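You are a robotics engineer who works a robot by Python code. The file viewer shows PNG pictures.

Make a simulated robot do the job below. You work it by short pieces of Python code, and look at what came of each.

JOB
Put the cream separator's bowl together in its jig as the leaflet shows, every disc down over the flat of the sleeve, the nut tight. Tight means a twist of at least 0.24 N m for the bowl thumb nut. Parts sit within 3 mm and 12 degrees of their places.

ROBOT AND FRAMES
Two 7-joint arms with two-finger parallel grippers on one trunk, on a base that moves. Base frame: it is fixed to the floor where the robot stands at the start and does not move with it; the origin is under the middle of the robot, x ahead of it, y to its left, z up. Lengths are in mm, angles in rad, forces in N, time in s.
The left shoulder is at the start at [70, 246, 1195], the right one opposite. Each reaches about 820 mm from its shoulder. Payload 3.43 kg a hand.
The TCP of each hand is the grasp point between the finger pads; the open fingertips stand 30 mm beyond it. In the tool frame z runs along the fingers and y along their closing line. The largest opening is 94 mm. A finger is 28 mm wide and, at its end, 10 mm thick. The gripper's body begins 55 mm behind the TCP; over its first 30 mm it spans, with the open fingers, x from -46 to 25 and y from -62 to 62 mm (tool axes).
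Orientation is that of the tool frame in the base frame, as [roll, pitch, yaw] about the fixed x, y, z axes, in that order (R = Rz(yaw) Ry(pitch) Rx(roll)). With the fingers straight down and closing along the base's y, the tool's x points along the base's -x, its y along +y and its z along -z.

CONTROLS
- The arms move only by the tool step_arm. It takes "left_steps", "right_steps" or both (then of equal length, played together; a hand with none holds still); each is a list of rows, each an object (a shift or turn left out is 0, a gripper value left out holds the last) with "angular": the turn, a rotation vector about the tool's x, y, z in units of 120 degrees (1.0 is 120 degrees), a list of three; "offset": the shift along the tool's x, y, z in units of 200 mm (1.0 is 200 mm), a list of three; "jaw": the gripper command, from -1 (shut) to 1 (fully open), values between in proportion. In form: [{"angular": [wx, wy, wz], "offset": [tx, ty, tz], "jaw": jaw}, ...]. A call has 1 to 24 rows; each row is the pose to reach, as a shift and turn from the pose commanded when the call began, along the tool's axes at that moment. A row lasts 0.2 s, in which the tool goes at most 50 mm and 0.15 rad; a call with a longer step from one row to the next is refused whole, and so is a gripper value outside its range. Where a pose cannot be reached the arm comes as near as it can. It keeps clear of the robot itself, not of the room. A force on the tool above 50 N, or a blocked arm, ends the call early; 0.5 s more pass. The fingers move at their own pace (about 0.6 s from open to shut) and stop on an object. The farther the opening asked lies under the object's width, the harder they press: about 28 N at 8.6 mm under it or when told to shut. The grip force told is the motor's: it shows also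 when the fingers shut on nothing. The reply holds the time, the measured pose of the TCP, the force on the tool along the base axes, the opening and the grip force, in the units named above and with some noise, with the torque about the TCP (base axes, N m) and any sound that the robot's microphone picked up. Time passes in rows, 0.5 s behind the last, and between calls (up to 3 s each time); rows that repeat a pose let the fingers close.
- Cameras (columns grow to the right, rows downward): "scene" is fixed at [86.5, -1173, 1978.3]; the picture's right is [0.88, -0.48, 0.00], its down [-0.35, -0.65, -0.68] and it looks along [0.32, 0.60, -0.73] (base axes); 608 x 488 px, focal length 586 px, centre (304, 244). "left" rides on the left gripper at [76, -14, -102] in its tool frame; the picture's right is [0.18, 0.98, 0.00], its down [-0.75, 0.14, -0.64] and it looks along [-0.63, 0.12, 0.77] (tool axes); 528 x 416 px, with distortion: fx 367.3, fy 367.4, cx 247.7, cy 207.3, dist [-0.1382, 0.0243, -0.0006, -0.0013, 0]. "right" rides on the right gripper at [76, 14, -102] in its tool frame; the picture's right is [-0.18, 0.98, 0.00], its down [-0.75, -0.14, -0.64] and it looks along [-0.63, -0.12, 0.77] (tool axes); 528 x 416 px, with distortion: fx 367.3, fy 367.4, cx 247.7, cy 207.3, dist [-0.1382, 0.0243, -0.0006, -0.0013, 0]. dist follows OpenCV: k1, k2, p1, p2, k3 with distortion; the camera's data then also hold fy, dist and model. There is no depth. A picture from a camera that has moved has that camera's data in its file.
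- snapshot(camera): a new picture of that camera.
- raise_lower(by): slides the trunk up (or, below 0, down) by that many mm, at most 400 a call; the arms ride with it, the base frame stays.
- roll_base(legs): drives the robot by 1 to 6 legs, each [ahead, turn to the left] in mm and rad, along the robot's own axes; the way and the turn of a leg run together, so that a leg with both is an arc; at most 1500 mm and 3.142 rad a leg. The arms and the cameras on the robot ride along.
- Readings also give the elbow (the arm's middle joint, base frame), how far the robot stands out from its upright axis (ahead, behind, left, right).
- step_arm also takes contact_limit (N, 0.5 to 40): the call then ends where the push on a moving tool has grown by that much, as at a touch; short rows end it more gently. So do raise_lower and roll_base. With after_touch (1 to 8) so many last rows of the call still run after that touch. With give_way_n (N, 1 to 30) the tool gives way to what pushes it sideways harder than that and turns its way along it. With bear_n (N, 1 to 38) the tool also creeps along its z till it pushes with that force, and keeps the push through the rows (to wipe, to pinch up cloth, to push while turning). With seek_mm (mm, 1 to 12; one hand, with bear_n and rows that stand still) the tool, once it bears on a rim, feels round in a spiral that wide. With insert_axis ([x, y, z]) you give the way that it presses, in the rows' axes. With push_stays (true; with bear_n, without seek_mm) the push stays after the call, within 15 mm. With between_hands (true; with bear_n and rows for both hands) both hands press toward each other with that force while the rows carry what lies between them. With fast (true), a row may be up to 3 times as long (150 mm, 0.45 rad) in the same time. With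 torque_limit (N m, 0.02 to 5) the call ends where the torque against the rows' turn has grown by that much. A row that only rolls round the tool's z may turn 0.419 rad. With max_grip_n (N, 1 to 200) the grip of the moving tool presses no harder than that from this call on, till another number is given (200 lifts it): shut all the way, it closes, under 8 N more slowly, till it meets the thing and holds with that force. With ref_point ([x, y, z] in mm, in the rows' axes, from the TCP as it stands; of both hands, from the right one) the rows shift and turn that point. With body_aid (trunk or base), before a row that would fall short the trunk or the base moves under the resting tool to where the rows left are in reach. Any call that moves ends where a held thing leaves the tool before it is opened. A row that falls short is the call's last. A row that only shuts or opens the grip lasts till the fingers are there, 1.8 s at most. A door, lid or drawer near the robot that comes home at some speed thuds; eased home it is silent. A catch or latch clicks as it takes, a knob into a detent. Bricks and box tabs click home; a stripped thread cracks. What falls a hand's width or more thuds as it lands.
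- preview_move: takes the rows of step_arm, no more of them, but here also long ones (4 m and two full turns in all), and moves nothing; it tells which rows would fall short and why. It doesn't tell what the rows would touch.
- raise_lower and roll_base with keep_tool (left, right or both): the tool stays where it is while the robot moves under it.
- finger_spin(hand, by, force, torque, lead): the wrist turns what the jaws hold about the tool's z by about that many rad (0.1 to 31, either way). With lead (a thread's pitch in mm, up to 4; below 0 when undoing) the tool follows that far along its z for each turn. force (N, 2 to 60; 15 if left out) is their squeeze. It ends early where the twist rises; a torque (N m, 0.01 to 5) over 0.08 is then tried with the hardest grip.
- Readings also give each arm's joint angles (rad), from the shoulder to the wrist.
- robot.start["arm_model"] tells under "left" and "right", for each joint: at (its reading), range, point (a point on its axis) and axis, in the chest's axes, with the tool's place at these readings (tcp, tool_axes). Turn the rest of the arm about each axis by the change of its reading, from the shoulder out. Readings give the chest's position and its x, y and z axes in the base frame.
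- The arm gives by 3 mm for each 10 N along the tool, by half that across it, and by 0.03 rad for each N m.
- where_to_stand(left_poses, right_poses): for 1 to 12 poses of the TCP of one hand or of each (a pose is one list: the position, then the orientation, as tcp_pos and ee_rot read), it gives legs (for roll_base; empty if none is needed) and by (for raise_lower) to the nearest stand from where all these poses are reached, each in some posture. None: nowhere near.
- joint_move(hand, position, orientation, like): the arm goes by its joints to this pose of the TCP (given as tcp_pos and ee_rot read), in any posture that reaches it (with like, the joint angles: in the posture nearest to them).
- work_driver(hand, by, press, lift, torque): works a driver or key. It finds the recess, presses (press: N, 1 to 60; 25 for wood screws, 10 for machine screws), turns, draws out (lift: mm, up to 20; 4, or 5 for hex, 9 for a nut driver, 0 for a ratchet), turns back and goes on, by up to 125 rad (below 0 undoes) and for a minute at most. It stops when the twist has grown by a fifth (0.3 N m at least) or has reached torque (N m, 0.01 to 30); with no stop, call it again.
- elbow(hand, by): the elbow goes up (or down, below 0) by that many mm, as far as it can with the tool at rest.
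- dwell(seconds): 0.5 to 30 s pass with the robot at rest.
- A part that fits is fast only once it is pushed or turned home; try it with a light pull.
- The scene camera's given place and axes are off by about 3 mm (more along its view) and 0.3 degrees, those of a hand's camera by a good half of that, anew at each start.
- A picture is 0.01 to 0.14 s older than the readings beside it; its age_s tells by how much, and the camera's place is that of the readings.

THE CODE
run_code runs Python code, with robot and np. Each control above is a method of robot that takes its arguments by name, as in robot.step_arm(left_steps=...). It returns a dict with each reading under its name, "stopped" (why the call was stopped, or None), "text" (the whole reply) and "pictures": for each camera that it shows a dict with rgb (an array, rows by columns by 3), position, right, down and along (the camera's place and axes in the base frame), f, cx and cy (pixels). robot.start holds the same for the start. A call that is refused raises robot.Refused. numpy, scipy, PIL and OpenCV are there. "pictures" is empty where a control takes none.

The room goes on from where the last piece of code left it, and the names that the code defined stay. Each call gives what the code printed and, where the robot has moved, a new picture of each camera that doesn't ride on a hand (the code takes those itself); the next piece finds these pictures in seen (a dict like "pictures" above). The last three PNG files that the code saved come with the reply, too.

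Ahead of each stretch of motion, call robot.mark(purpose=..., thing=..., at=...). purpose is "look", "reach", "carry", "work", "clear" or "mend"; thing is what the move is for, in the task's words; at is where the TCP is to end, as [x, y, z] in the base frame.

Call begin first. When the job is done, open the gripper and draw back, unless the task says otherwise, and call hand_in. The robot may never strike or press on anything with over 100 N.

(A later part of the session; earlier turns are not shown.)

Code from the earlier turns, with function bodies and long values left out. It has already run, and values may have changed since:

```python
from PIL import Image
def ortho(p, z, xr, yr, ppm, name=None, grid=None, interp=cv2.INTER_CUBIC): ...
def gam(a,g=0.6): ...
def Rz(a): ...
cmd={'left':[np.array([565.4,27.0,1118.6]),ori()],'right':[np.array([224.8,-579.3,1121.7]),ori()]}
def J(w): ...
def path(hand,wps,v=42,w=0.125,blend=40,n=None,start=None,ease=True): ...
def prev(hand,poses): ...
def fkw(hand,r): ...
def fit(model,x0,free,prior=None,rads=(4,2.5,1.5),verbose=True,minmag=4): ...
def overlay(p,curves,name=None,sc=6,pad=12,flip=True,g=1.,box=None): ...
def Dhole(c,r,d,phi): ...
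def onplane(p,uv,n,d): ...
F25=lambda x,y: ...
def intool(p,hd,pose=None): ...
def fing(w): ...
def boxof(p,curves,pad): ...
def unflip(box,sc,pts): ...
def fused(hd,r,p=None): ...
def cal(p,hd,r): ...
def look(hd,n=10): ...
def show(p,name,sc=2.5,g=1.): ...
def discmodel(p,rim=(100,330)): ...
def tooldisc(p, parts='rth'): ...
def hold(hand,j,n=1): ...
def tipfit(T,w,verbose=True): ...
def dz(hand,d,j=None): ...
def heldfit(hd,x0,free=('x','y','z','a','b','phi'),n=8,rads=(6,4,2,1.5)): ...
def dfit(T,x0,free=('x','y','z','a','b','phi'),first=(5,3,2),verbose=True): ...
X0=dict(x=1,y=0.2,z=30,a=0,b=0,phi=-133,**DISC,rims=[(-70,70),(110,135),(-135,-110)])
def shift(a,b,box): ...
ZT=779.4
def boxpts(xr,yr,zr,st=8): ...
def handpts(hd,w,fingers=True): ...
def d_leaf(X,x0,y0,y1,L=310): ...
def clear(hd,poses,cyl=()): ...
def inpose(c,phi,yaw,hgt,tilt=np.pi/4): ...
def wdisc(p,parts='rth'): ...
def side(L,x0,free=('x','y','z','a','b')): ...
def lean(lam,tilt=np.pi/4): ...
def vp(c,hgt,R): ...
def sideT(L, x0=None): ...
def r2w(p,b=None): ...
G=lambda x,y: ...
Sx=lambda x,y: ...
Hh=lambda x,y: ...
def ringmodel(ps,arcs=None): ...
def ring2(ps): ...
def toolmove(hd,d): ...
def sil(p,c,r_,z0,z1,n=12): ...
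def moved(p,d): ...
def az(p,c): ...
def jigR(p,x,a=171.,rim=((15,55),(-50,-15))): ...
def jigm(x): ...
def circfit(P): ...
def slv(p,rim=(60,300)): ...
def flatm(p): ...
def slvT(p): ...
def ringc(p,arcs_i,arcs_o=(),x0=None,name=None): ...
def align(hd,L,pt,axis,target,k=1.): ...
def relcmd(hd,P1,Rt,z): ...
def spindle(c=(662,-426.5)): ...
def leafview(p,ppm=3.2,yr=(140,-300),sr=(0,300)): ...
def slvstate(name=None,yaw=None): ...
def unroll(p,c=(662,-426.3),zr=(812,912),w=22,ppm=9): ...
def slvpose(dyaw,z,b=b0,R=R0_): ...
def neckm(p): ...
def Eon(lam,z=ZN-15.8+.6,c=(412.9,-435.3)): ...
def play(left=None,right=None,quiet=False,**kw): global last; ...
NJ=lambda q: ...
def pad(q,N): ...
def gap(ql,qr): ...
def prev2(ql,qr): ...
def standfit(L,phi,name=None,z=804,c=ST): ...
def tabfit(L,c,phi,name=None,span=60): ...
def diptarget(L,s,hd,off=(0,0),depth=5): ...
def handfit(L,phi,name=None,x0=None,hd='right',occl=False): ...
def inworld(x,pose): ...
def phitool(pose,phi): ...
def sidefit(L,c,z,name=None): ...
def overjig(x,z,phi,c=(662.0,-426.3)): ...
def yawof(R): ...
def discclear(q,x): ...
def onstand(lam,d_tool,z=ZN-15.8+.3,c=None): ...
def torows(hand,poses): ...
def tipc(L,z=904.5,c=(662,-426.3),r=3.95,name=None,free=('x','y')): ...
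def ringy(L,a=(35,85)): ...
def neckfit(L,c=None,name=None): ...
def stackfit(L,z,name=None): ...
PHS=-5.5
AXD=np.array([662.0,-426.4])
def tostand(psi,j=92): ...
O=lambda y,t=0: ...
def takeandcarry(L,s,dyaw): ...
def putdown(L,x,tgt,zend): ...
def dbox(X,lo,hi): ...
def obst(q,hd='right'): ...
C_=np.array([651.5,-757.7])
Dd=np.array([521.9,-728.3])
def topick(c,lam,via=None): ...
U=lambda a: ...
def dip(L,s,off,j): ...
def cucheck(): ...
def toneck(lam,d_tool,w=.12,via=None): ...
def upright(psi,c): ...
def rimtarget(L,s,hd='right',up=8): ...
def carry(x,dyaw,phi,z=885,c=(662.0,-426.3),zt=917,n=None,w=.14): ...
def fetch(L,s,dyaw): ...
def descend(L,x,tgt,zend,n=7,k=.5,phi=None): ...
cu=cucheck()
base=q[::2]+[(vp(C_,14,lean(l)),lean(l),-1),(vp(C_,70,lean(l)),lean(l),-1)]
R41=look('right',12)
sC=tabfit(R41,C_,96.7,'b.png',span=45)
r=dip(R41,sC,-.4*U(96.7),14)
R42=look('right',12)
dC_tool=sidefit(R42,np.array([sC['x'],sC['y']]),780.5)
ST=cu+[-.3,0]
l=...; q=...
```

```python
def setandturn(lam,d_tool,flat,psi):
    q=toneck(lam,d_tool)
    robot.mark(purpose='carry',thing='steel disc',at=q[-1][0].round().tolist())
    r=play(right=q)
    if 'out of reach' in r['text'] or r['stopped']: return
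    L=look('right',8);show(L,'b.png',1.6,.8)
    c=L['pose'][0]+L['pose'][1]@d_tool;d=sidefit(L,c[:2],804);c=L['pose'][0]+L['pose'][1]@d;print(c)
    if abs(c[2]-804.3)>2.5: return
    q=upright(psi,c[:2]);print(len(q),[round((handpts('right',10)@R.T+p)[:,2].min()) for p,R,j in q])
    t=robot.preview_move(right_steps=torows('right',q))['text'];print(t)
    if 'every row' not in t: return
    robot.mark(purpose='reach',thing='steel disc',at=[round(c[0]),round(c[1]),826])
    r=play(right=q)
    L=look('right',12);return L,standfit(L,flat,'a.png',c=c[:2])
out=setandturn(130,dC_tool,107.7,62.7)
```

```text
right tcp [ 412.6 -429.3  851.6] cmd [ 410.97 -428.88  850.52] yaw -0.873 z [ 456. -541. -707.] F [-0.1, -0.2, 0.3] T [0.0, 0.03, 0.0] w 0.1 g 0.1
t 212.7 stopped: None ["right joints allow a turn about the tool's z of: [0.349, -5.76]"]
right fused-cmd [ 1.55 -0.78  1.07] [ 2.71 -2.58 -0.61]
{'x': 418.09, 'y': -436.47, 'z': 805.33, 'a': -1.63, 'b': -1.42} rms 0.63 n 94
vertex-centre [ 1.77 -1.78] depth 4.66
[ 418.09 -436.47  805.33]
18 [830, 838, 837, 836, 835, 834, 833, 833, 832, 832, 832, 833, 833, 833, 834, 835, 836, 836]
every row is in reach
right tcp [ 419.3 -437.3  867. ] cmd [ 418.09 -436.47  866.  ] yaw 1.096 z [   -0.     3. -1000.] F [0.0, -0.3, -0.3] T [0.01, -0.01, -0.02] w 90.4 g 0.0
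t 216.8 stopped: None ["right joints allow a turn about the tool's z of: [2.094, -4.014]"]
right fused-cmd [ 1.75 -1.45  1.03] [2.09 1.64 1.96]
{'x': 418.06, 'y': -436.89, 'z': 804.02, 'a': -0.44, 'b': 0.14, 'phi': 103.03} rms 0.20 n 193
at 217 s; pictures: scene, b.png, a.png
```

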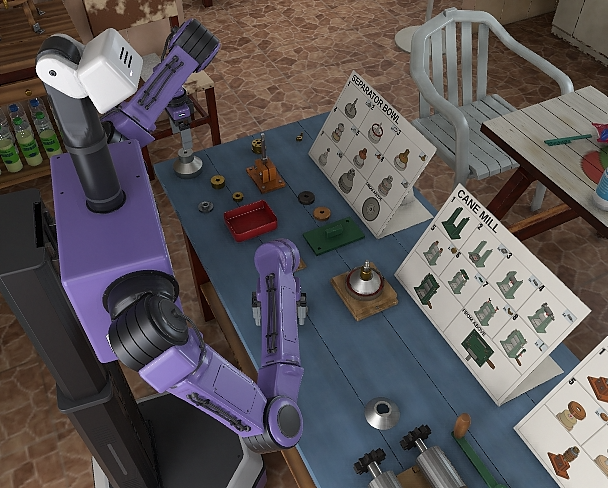

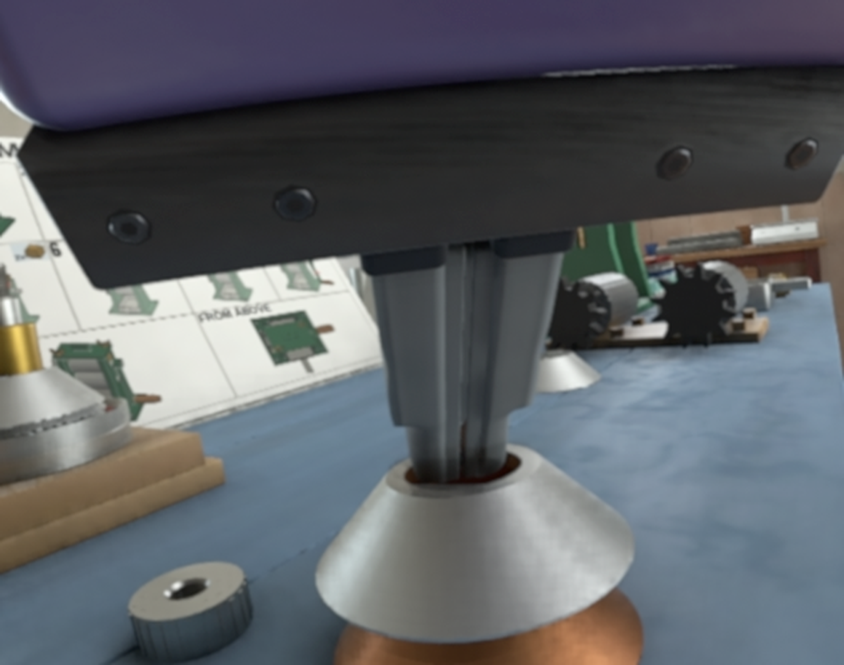

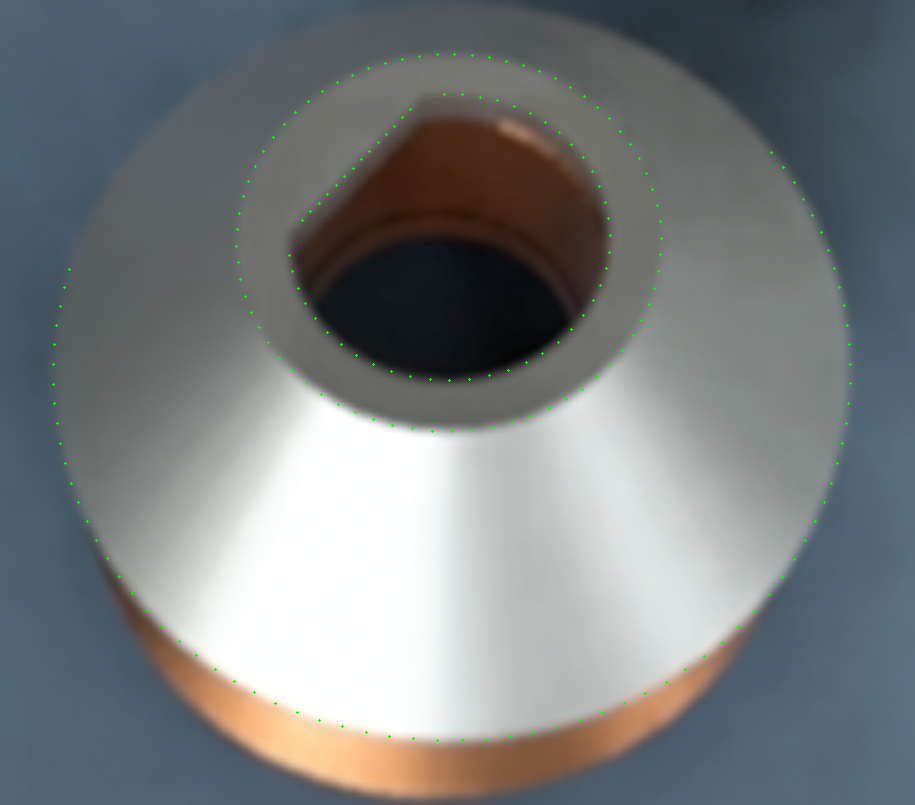

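```python
def takeandcarry(L,s,dyaw):
    Pg=rimtarget(L,s,up=8.2);P0,Rg=cmd['right']
    da=(s['phi']-45-yawof(L['pose'][1])+45)%90-45;Rg=Rz(np.radians(da))@Rg
    q=path('right',[(np.r_[Pg[:2],850],Rg,J(92)),(Pg,Rg,J(86))],v=17,blend=8)
    q+=[(Pg,Rg,J(79)),(Pg,Rg,J(62))]
    x=dict(X0,x=.3,y=.25,z=21.6,a=0,b=0,phi=phitool((None,Rz(np.radians(da))@L['pose'][1]),s['phi']))
    keep=list(cmd['right']);cmd['right']=[Pg,Rg]
    q2=carry(x,dyaw,PHS,c=AXD+[.3,0]);cmd['right']=keep
    return q,q2,x
R43,sC2=out
R44,hC,t44=fetch(R43,sC2,-108)
```

```text
6 15
[[245. 245. 233. 212. 190. 168. 147. 123.  97.  72.  47.  22.   1.   0.   0.]
 [816. 839. 860. 874. 886. 899. 912. 919. 920. 921. 922. 922. 912. 894. 885.]
 [  1.   0.  12.  33.  55.  77.  98. 122. 147. 173. 198. 223. 244. 245. 245.]]
every row is in reach
right tcp [ 418.4 -435.7  826.2] cmd [ 417.18 -436.16  825.31] yaw 1.015 z [   -5.     1. -1000.] F [0.5, 0.9, 1.0] T [0.0, -0.01, 0.03] w 74.6 g 28.0
t 218.7 stopped: None ["right joints allow a turn about the tool's z of: [2.443, -3.84]"]
right tcp [ 662.3 -428.7  907.6] cmd [ 662.3  -426.79  906.6 ] yaw -0.879 z [   -3.     6. -1000.] F [-0.5, 0.4, -0.4] T [0.02, -0.01, 0.02] w 74.6 g 27.5
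t 222.2 stopped: None ["right joints allow a turn about the tool's z of: [0.698, -5.236]"]
right fused-cmd [ 0.64 -1.61  0.35] [7.18 1.96 2.53]
{'x': -0.03, 'y': 0.16, 'z': 22.29, 'a': 0.39, 'b': 0.16, 'phi': 134.9} rms 0.37 n 159
(array([ 663.03, -428.17,  884.66]), array([ 0.01, -0.01,  1.  ]), np.float64(-5.2521511554121485))
{'x': 662.33, 'y': -426.38} rms 0.77 n 120
{'x': 662.56, 'y': -426.05} rms 0.64 n 39
at 222 s; pictures: scene, a.png, b.png
```

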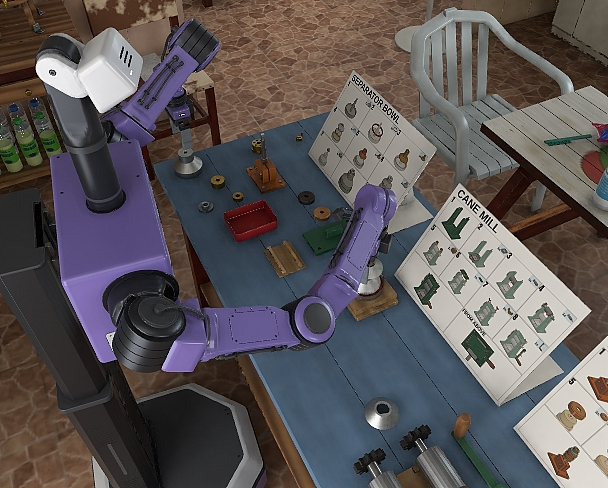

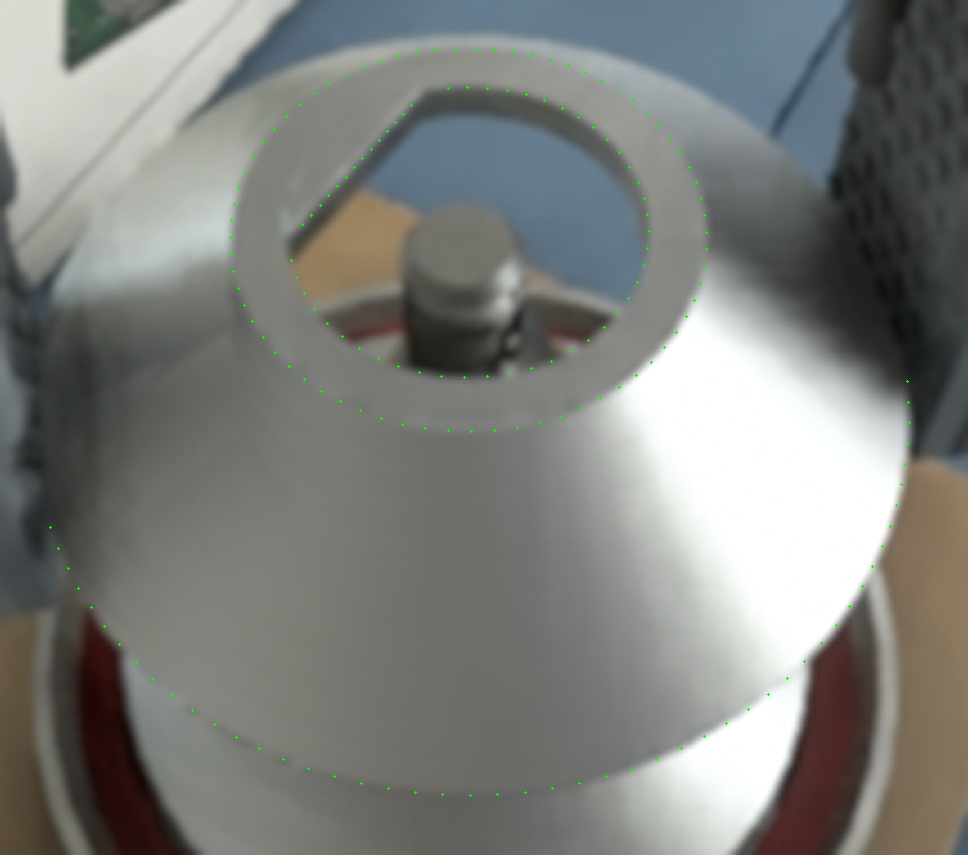

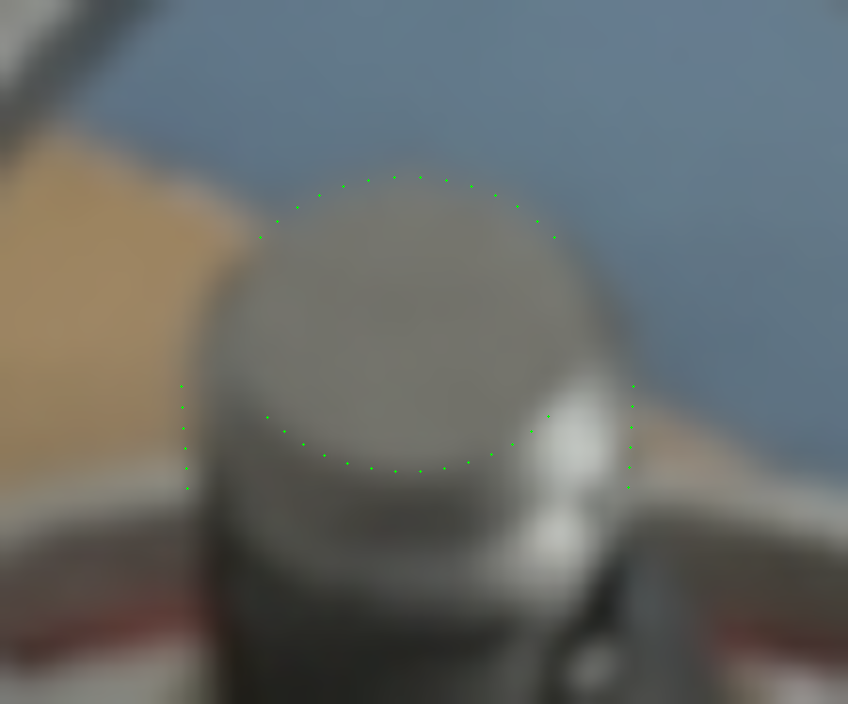

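```python
r=putdown(R44,hC,t44[:2],843)
R45=look('right',12);show(R45,'a.png',2,.8);k4=stackfit(R45,836.5)
cu=cucheck()
offD=-1.75*U(252.6);l=162.6
q=topick(Dd+offD,l);print(len(q));obst(q[3:])
base=q[::2]+[(vp(Dd,14,lean(l)),lean(l),-1),(vp(Dd,70,lean(l)),lean(l),-1)]
for ls in (162.6,180,195,220,230):
    print(ls,end=' ')
    prev('right',base+[(vp((Dd+ST)/2,75,lean((l+ls)/2)),lean((l+ls)/2),-1),(vp(ST,80,lean(ls)),lean(ls),-1),(vp(ST,38,lean(ls)),lean(ls),-1)])
```

```text
shift [-0.31  1.4   0.  ] flat -5.2521511554121485
right tcp [ 663.3 -426.8  866.4] cmd [ 661.99 -425.39  865.11] yaw -0.886 z [   -1.     6. -1000.] F [0.2, 0.2, -0.4] T [-0.05, 0.04, 0.03] w 74.6 g 28.1
t 224.5 stopped: None ["right joints allow a turn about the tool's z of: [0.698, -5.061]"]
right tcp [ 663.  -426.2  866.6] cmd [ 661.99 -425.39  865.11] yaw -0.886 z [   -1.     6. -1000.] F [-0.3, -1.3, 0.1] T [-0.03, -0.01, 0.01] w 88.6 g 0.1
t 224.8 stopped: None ["right joints allow a turn about the tool's z of: [0.698, -5.061]"]
right fused-cmd [ 1.52 -1.42  0.71] [ 6.38  1.47 -1.17]
{'x': 663.66, 'y': -426.14, 'z': 836.73, 'a': 0.1, 'b': 0.16} rms 0.65 n 90
{'x': 412.46, 'y': -437.31} rms 1.54 n 44
14
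gears,crank,leaflet,jig,spindle,nut [ 48. 121. 137.  84.  18. 172.]
162.6 every row is in reach
180 every row is in reach
195 every row is in reach
220 every row is in reach
230 every row is in reach
at 225 s; pictures: scene, a.png
```

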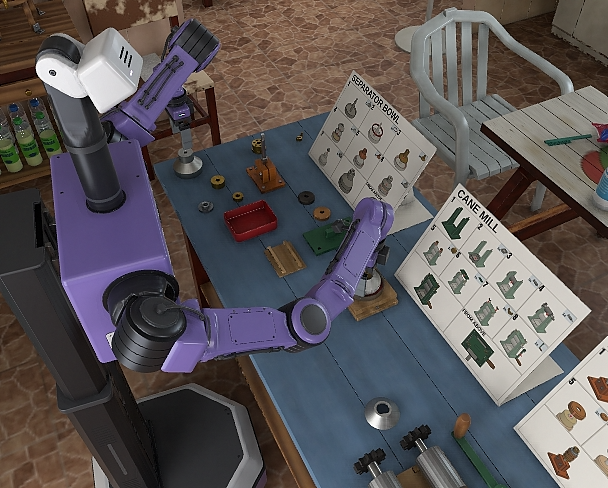

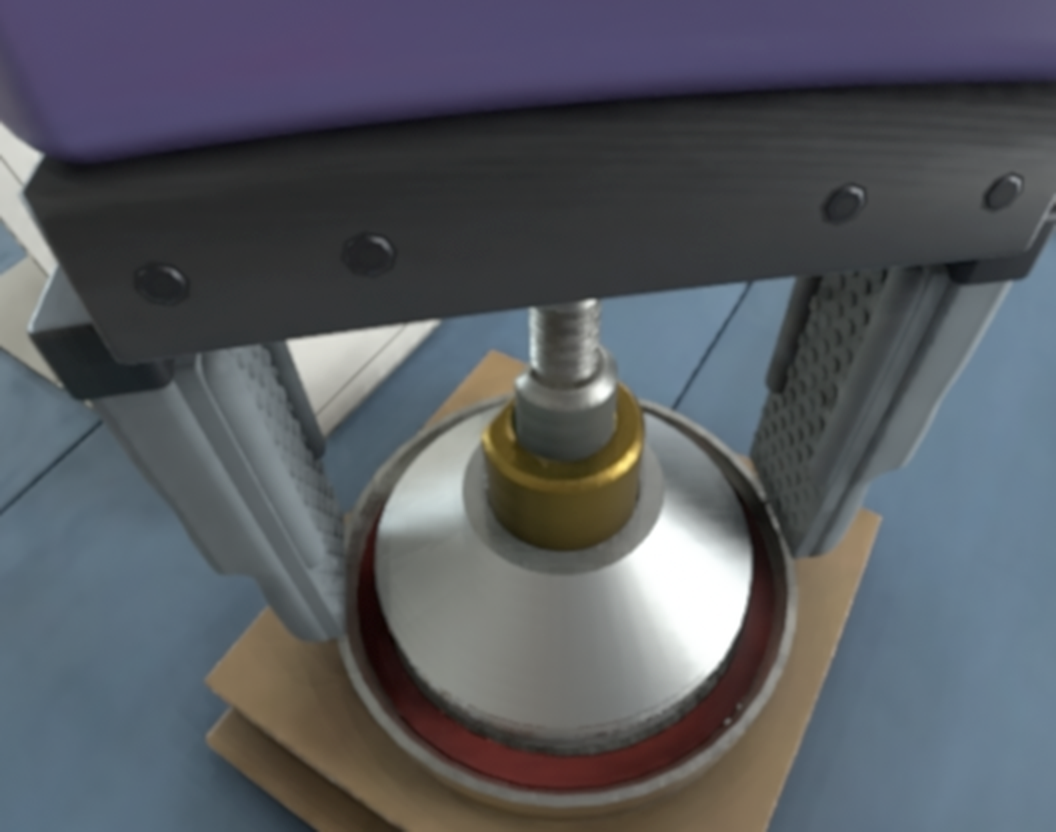

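```python
prev('right',q)
robot.mark(purpose='reach',thing='steel disc',at=vp(Dd,15,lean(162.6)).round().tolist())
r=play(right=q);print(r['right_joint angles'],r['right_elbow'])
R46=look('right',12);show(R46,'a.png',1.6,.8)
sD=tabfit(R46,Dd,252.6,'b.png',span=45)
```

```text
every row is in reach
right tcp [ 511.2 -725.   843.8] cmd [ 511.63 -723.25  843.51] yaw -0.301 z [ 675. -206. -709.] F [0.3, 0.0, -0.3] T [-0.01, 0.01, 0.01] w 0.1 g 22.3
t 228.1 stopped: None ["right joints allow a turn about the tool's z of: [1.396, -4.887]"]
[0.447, 1.316, 2.068, 2.154, -2.672, -1.093, 1.731] [132.4, -869.9, 1105.8]
right fused-cmd [-0.08 -2.13  0.44] [4.56 2.55 4.01]
{'x': 521.24, 'y': -727.23, 'z': 780.46} rms 0.19 n 88
vertex [ 522.28 -728.58  812.8 ]
at 228 s; pictures: scene, a.png, b.png
```

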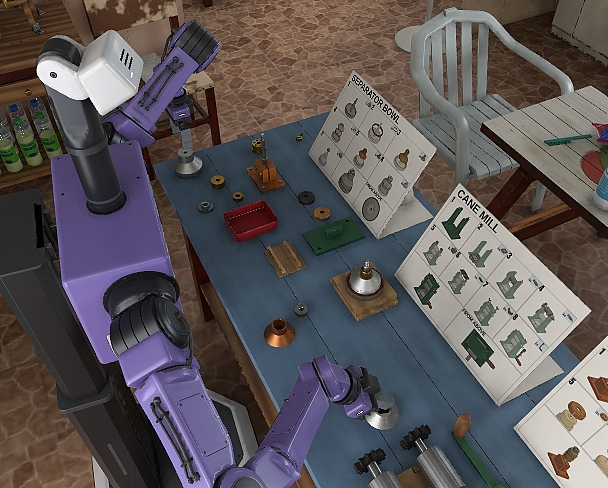

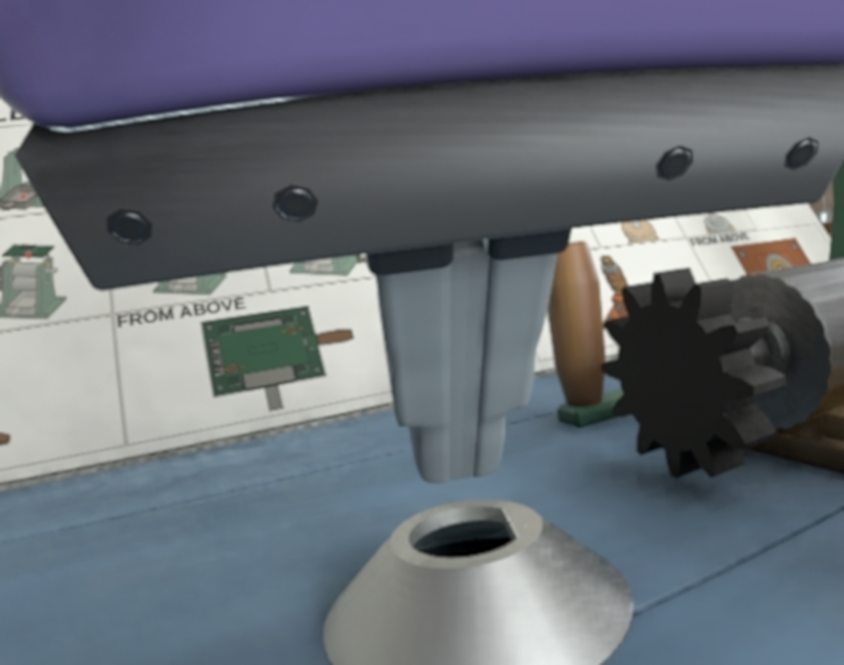

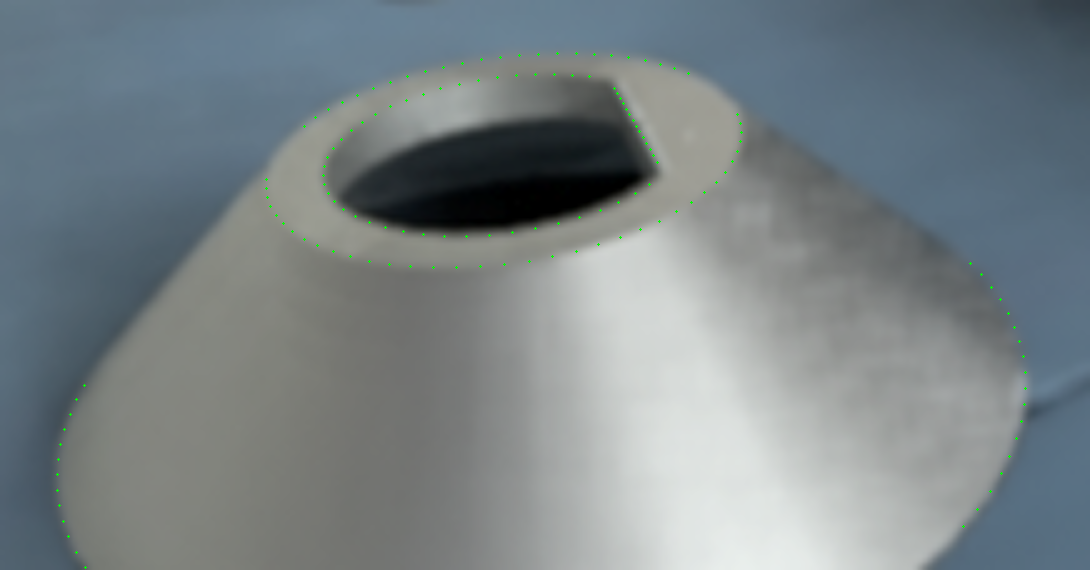

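```python
r=dip(R46,sD,offD,11)
R47=look('right',12);show(R47,'a.png',1.6,.8)
dD_tool=sidefit(R47,np.array([sD['x'],sD['y']]),780.5);print(dD_tool)
cu=cucheck();ST=cu+[-.3,0]
for l in (140,150,162.6,180,224):
    q=toneck(l,dD_tool);print(l,len(q),end=' ');obst(q);prev('right',q)
```

```text
right tcp [ 512.1 -721.8  826.3] cmd [ 511.08 -721.09  826.15] yaw -0.303 z [ 673. -207. -710.] F [-0.2, 0.5, -0.3] T [0.03, 0.04, 0.01] w 6.1 g 0.1
t 234.1 stopped: None ["right joints allow a turn about the tool's z of: [1.396, -5.061]"]
right fused-cmd [ 1.05 -1.15  0.33] [5.18 3.82 2.41]
{'x': 522.07, 'y': -726.6, 'z': 780.97, 'a': -0.02, 'b': -0.52} rms 0.39 n 89
vertex-centre [0.75 1.17] depth 5.45
[24.35 -1.4  39.93]
{'x': 417.61, 'y': -436.53} rms 0.19 n 63
140 18 gears,crank,leaflet,jig,spindle,nut [ 50. 120. 220. 136. 192.  57.]
every row is in reach
150 18 gears,crank,leaflet,jig,spindle,nut [ 50. 120. 220. 135. 191.  58.]
every row is in reach
162.6 18 gears,crank,leaflet,jig,spindle,nut [ 49. 120. 220. 134. 191.  59.]
every row is in reach
180 18 gears,crank,leaflet,jig,spindle,nut [ 49. 120. 220. 135. 192.  62.]
every row is in reach
224 17 gears,crank,leaflet,jig,spindle,nut [ 48. 120. 221. 138. 193.  61.]
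every row is in reach
at 234 s; pictures: scene, a.png
```

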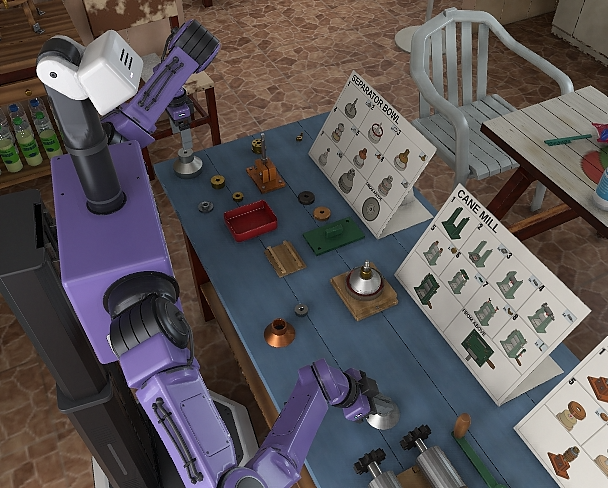

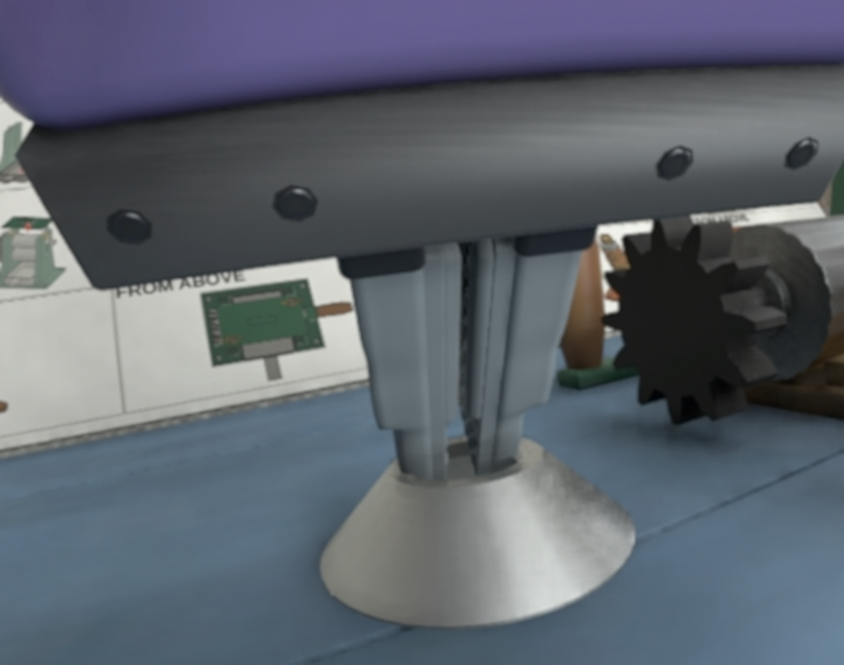

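```python
out=setandturn(224,dD_tool,314,-1)
```

```text
right tcp [ 409.1 -442.8  851.5] cmd [ 408.41 -443.18  850.25] yaw 0.768 z [ 508.  494. -706.] F [-0.1, 0.2, -0.1] T [0.02, -0.01, 0.0] w 0.0 g 16.3
t 238.0 stopped: None ["right joints allow a turn about the tool's z of: [2.793, -4.363]"]
right fused-cmd [0.91 0.22 1.38] [ 3.21  1.53 -0.81]
{'x': 417.63, 'y': -436.57, 'z': 805.63, 'a': 1.43, 'b': -2.26} rms 0.58 n 91
vertex-centre [-0.2   1.56] depth 4.90
[ 417.63 -436.57  805.63]
11 [830, 837, 836, 835, 834, 833, 833, 834, 835, 836, 836]
every row is in reach
right tcp [ 418.3 -436.2  866.8] cmd [ 417.63 -436.57  866.  ] yaw -0.019 z [    3.     2. -1000.] F [-0.1, -0.2, -0.3] T [0.0, -0.03, -0.03] w 91.8 g 0.0
t 240.6 stopped: None ["right joints allow a turn about the tool's z of: [0.873, -5.061]"]
right fused-cmd [ 0.06 -0.41  1.79] [ 2.22 -2.51 -1.42]
{'x': 417.27, 'y': -436.52, 'z': 804.12, 'a': -0.01, 'b': 0.57, 'phi': 312.27} rms 0.22 n 197
at 241 s; pictures: scene, b.png, a.png
```

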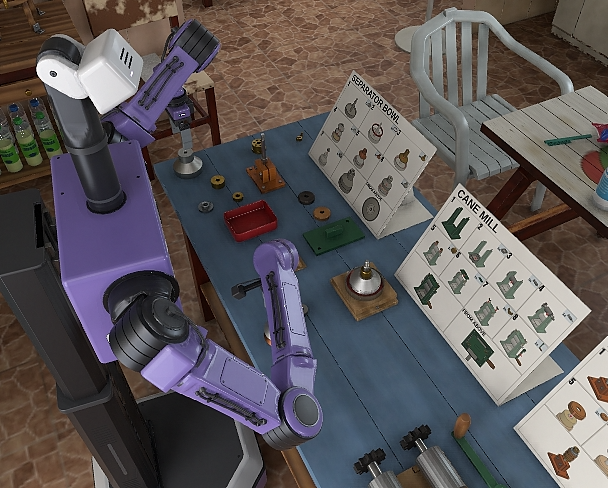

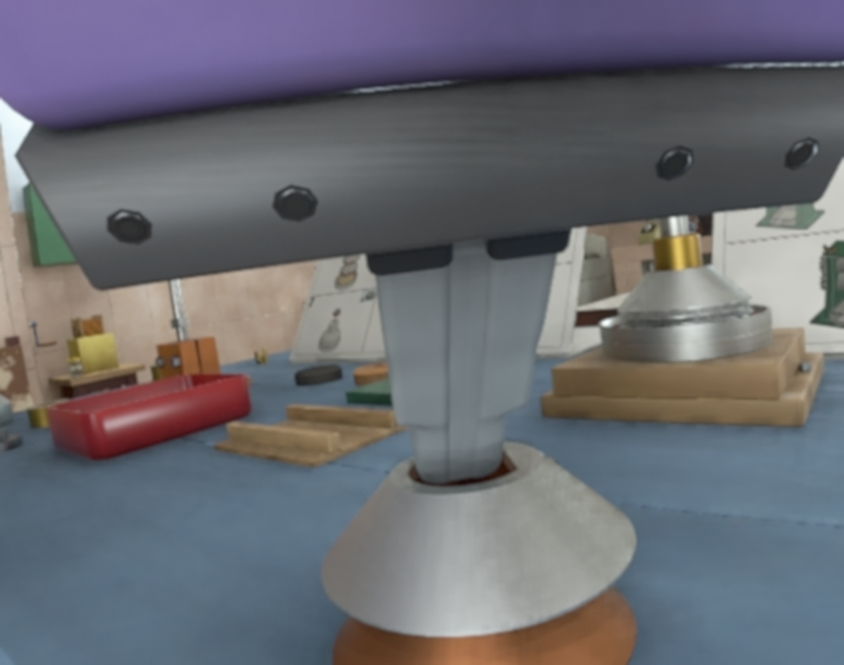

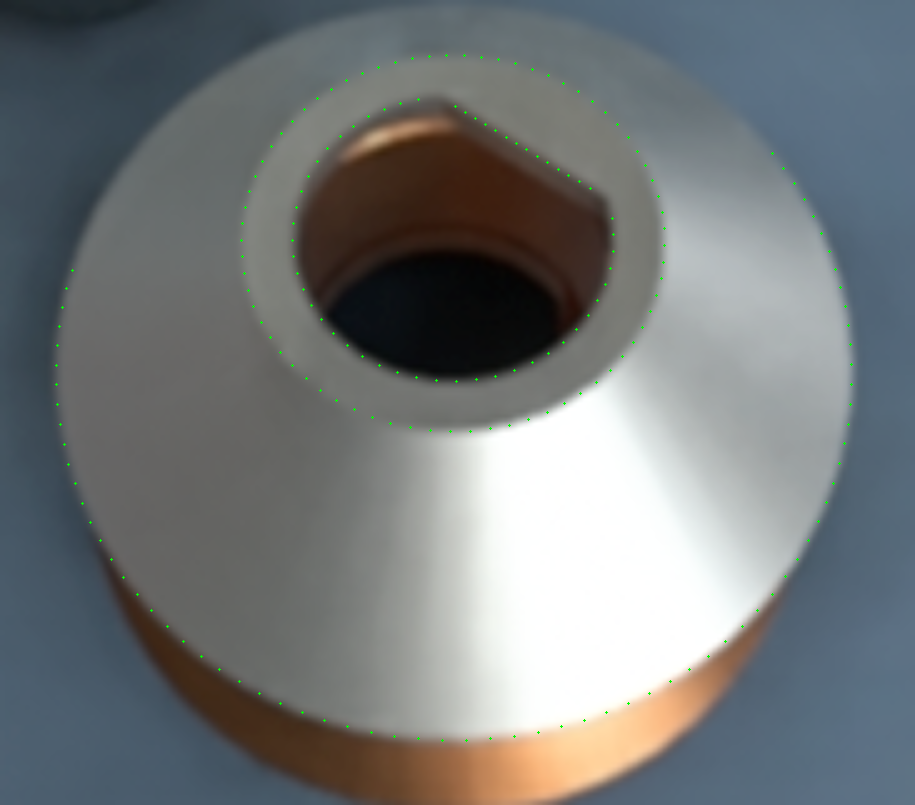

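```python
R48,sD2=out
R49,hD,t49=fetch(R48,sD2,42)
```

```text
7 14
[[245. 244. 229. 206. 182. 159. 134. 108.  80.  53.  26.   2.   0.   0.]
 [817. 841. 863. 877. 891. 905. 916. 920. 921. 921. 922. 915. 895. 885.]
 [  1.   1.  16.  39.  63.  86. 111. 137. 164. 192. 219. 243. 245. 245.]]
every row is in reach
right tcp [ 418.9 -438.1  825.9] cmd [ 417.25 -436.31  825.03] yaw -0.046 z [   -2.     1. -1000.] F [0.2, 0.0, -0.5] T [-0.01, -0.02, 0.0] w 74.8 g 28.3
t 242.6 stopped: None ["right joints allow a turn about the tool's z of: [1.047, -4.887]"]
right tcp [ 662.7 -427.4  907.8] cmd [ 662.69 -426.4   906.6 ] yaw 0.688 z [   -0.     2. -1000.] F [0.5, 0.5, 0.5] T [0.0, 0.02, 0.01] w 74.8 g 27.6
t 245.9 stopped: None ["right joints allow a turn about the tool's z of: [2.269, -3.665]"]
right fused-cmd [ 0.84 -1.56  1.62] [-0.62  0.82 -2.04]
{'x': 0.94, 'y': 0.26, 'z': 21.78, 'a': -0.33, 'b': 0.16, 'phi': -135.21} rms 0.32 n 161
(array([ 662.62, -428.37,  886.44]), array([ 0.01, -0.  ,  1.  ]), np.float64(-5.40996461171925))
{'x': 662.02, 'y': -426.54} rms 0.75 n 131
{'x': 662.16, 'y': -426.17} rms 0.32 n 35
at 246 s; pictures: scene, a.png, b.png
```

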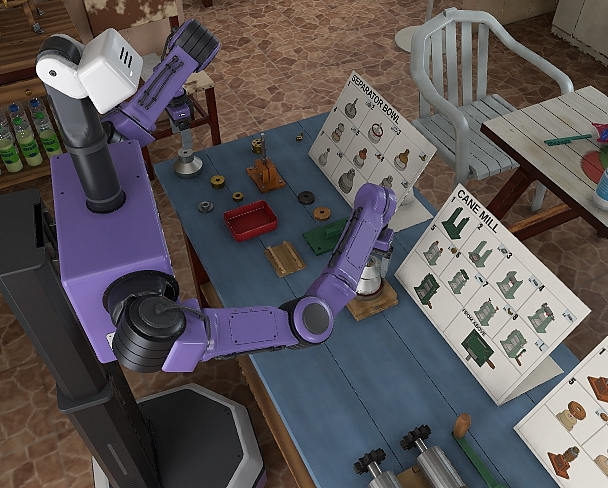

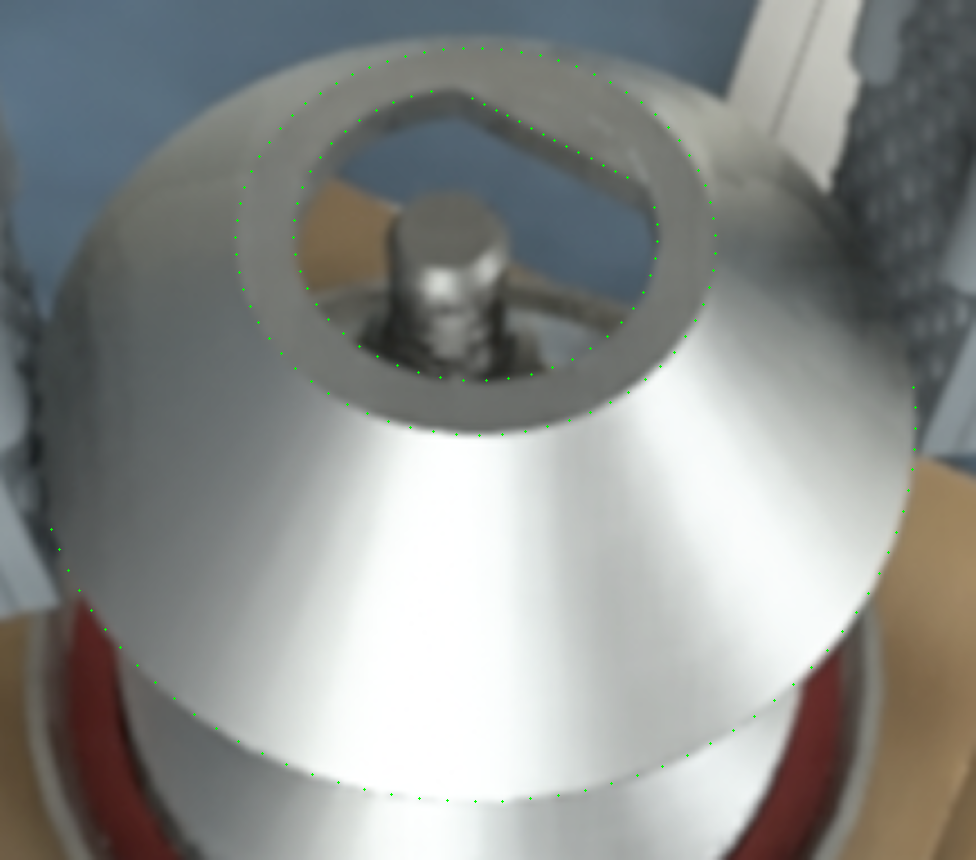

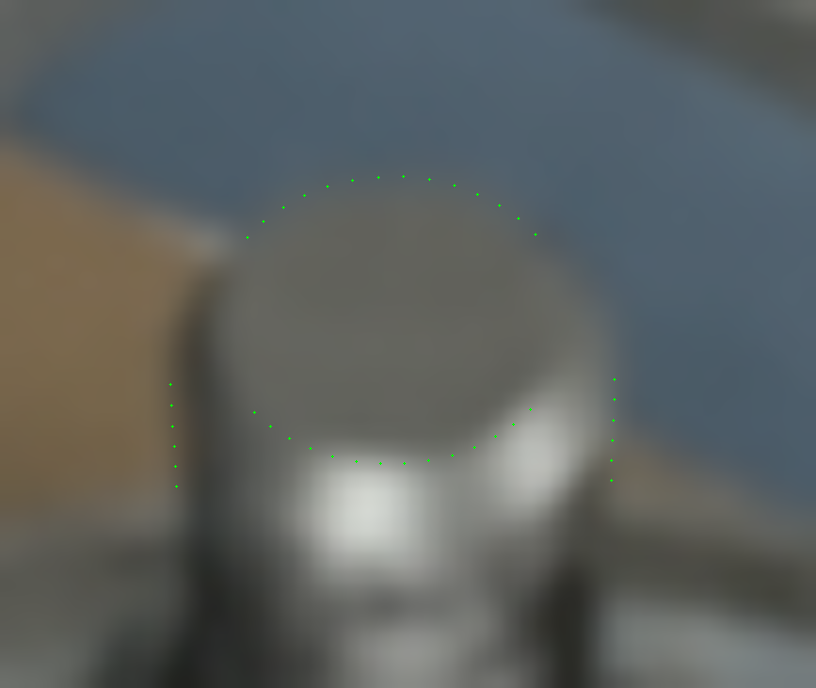

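```python
r=putdown(R49,hD,t49[:2],847.5)
R50=look('right',12);show(R50,'a.png',2,.8);k5=stackfit(R50,840.5)
```

```text
shift [-0.15  1.46  0.  ] flat -5.40996461171925
right tcp [ 662.9 -425.3  868.9] cmd [ 662.54 -424.94  868.47] yaw 0.686 z [    1.     0. -1000.] F [-0.1, 0.4, -0.4] T [-0.01, -0.02, 0.04] w 74.8 g 27.2
t 247.9 stopped: None ["right joints allow a turn about the tool's z of: [2.443, -3.491]"]
right tcp [ 663.2 -425.6  869.8] cmd [ 662.54 -424.94  868.47] yaw 0.686 z [   -0.    -1. -1000.] F [0.5, -0.6, -0.1] T [0.01, 0.0, -0.01] w 88.6 g 0.0
t 248.4 stopped: None ["right joints allow a turn about the tool's z of: [2.443, -3.491]"]
right fused-cmd [ 1.11 -1.12  1.09] [-1.39  1.71 -1.54]
{'x': 663.16, 'y': -425.9, 'z': 840.83, 'a': -0.09, 'b': -0.16} rms 0.48 n 90
at 248 s; pictures: scene, a.png
```

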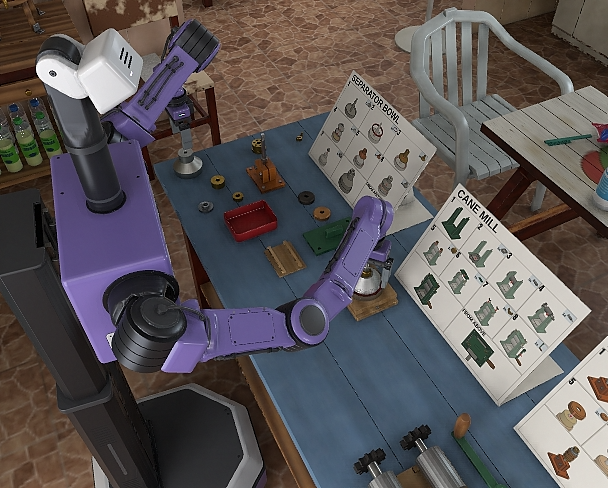

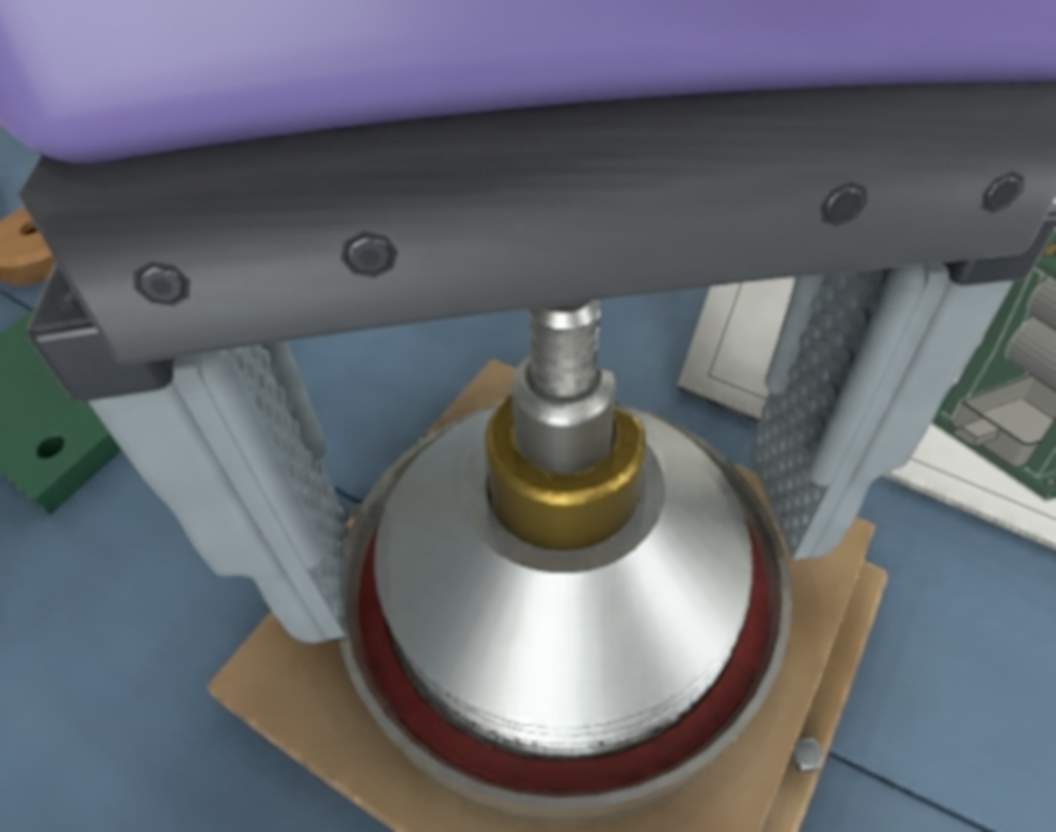

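```python
P0,R0_=cmd['right'];y0=yawof(R0_);psi=-48
q=path('right',[(np.r_[P0[:2],958],O(y0+(psi-y0)*.12),J(86)),(np.r_[ST+[60,0],930],O(y0+(psi-y0)*.88),J(62)),(np.r_[ST,862],O(psi),J(56))],v=38,w=.135,blend=30)
print(len(q));obst(q[3:]);prev('right',q+[(np.r_[ST,832],O(psi),J(56))])
```

```text
15
gears,crank,leaflet,jig,spindle,nut [322. 357. 152.  85.  28.  46.]
every row is in reach
at 248 s; pictures: scene
```

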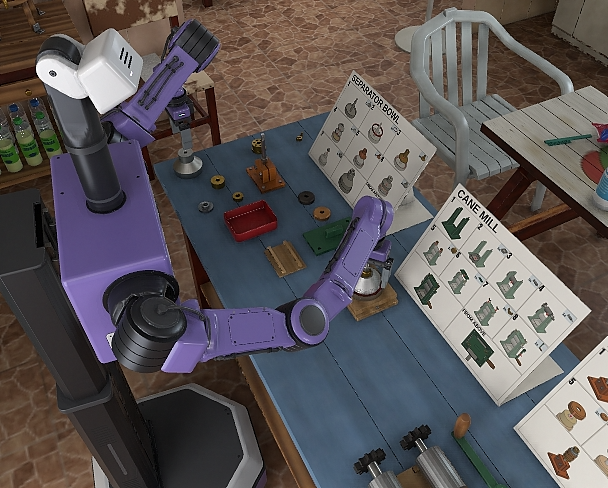

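```python
robot.mark(purpose='reach',thing='copper top disc',at=[417,-436,832])
r=play(right=q)
R51=look('right',20);show(R51,'a.png',2.5,.7)
im=gam(ortho(R51,ZT+19.8,(395,440),(-459,-414),18,None,grid=10),.5);Image.fromarray(im).save('b.png')
```

```text
right tcp [ 416.8 -436.9  863. ] cmd [ 417.31 -436.53  862.  ] yaw -0.838 z [    4.     4. -1000.] F [0.9, 0.0, 0.1] T [-0.01, 0.0, -0.02] w 56.1 g 0.0
t 252.1 stopped: None ["right joints allow a turn about the tool's z of: [0.175, -5.76]"]
right fused-cmd [ 0.39 -0.82  1.41] [ 3.71 -2.66  0.39]
at 252 s; pictures: scene, a.png, b.png
```

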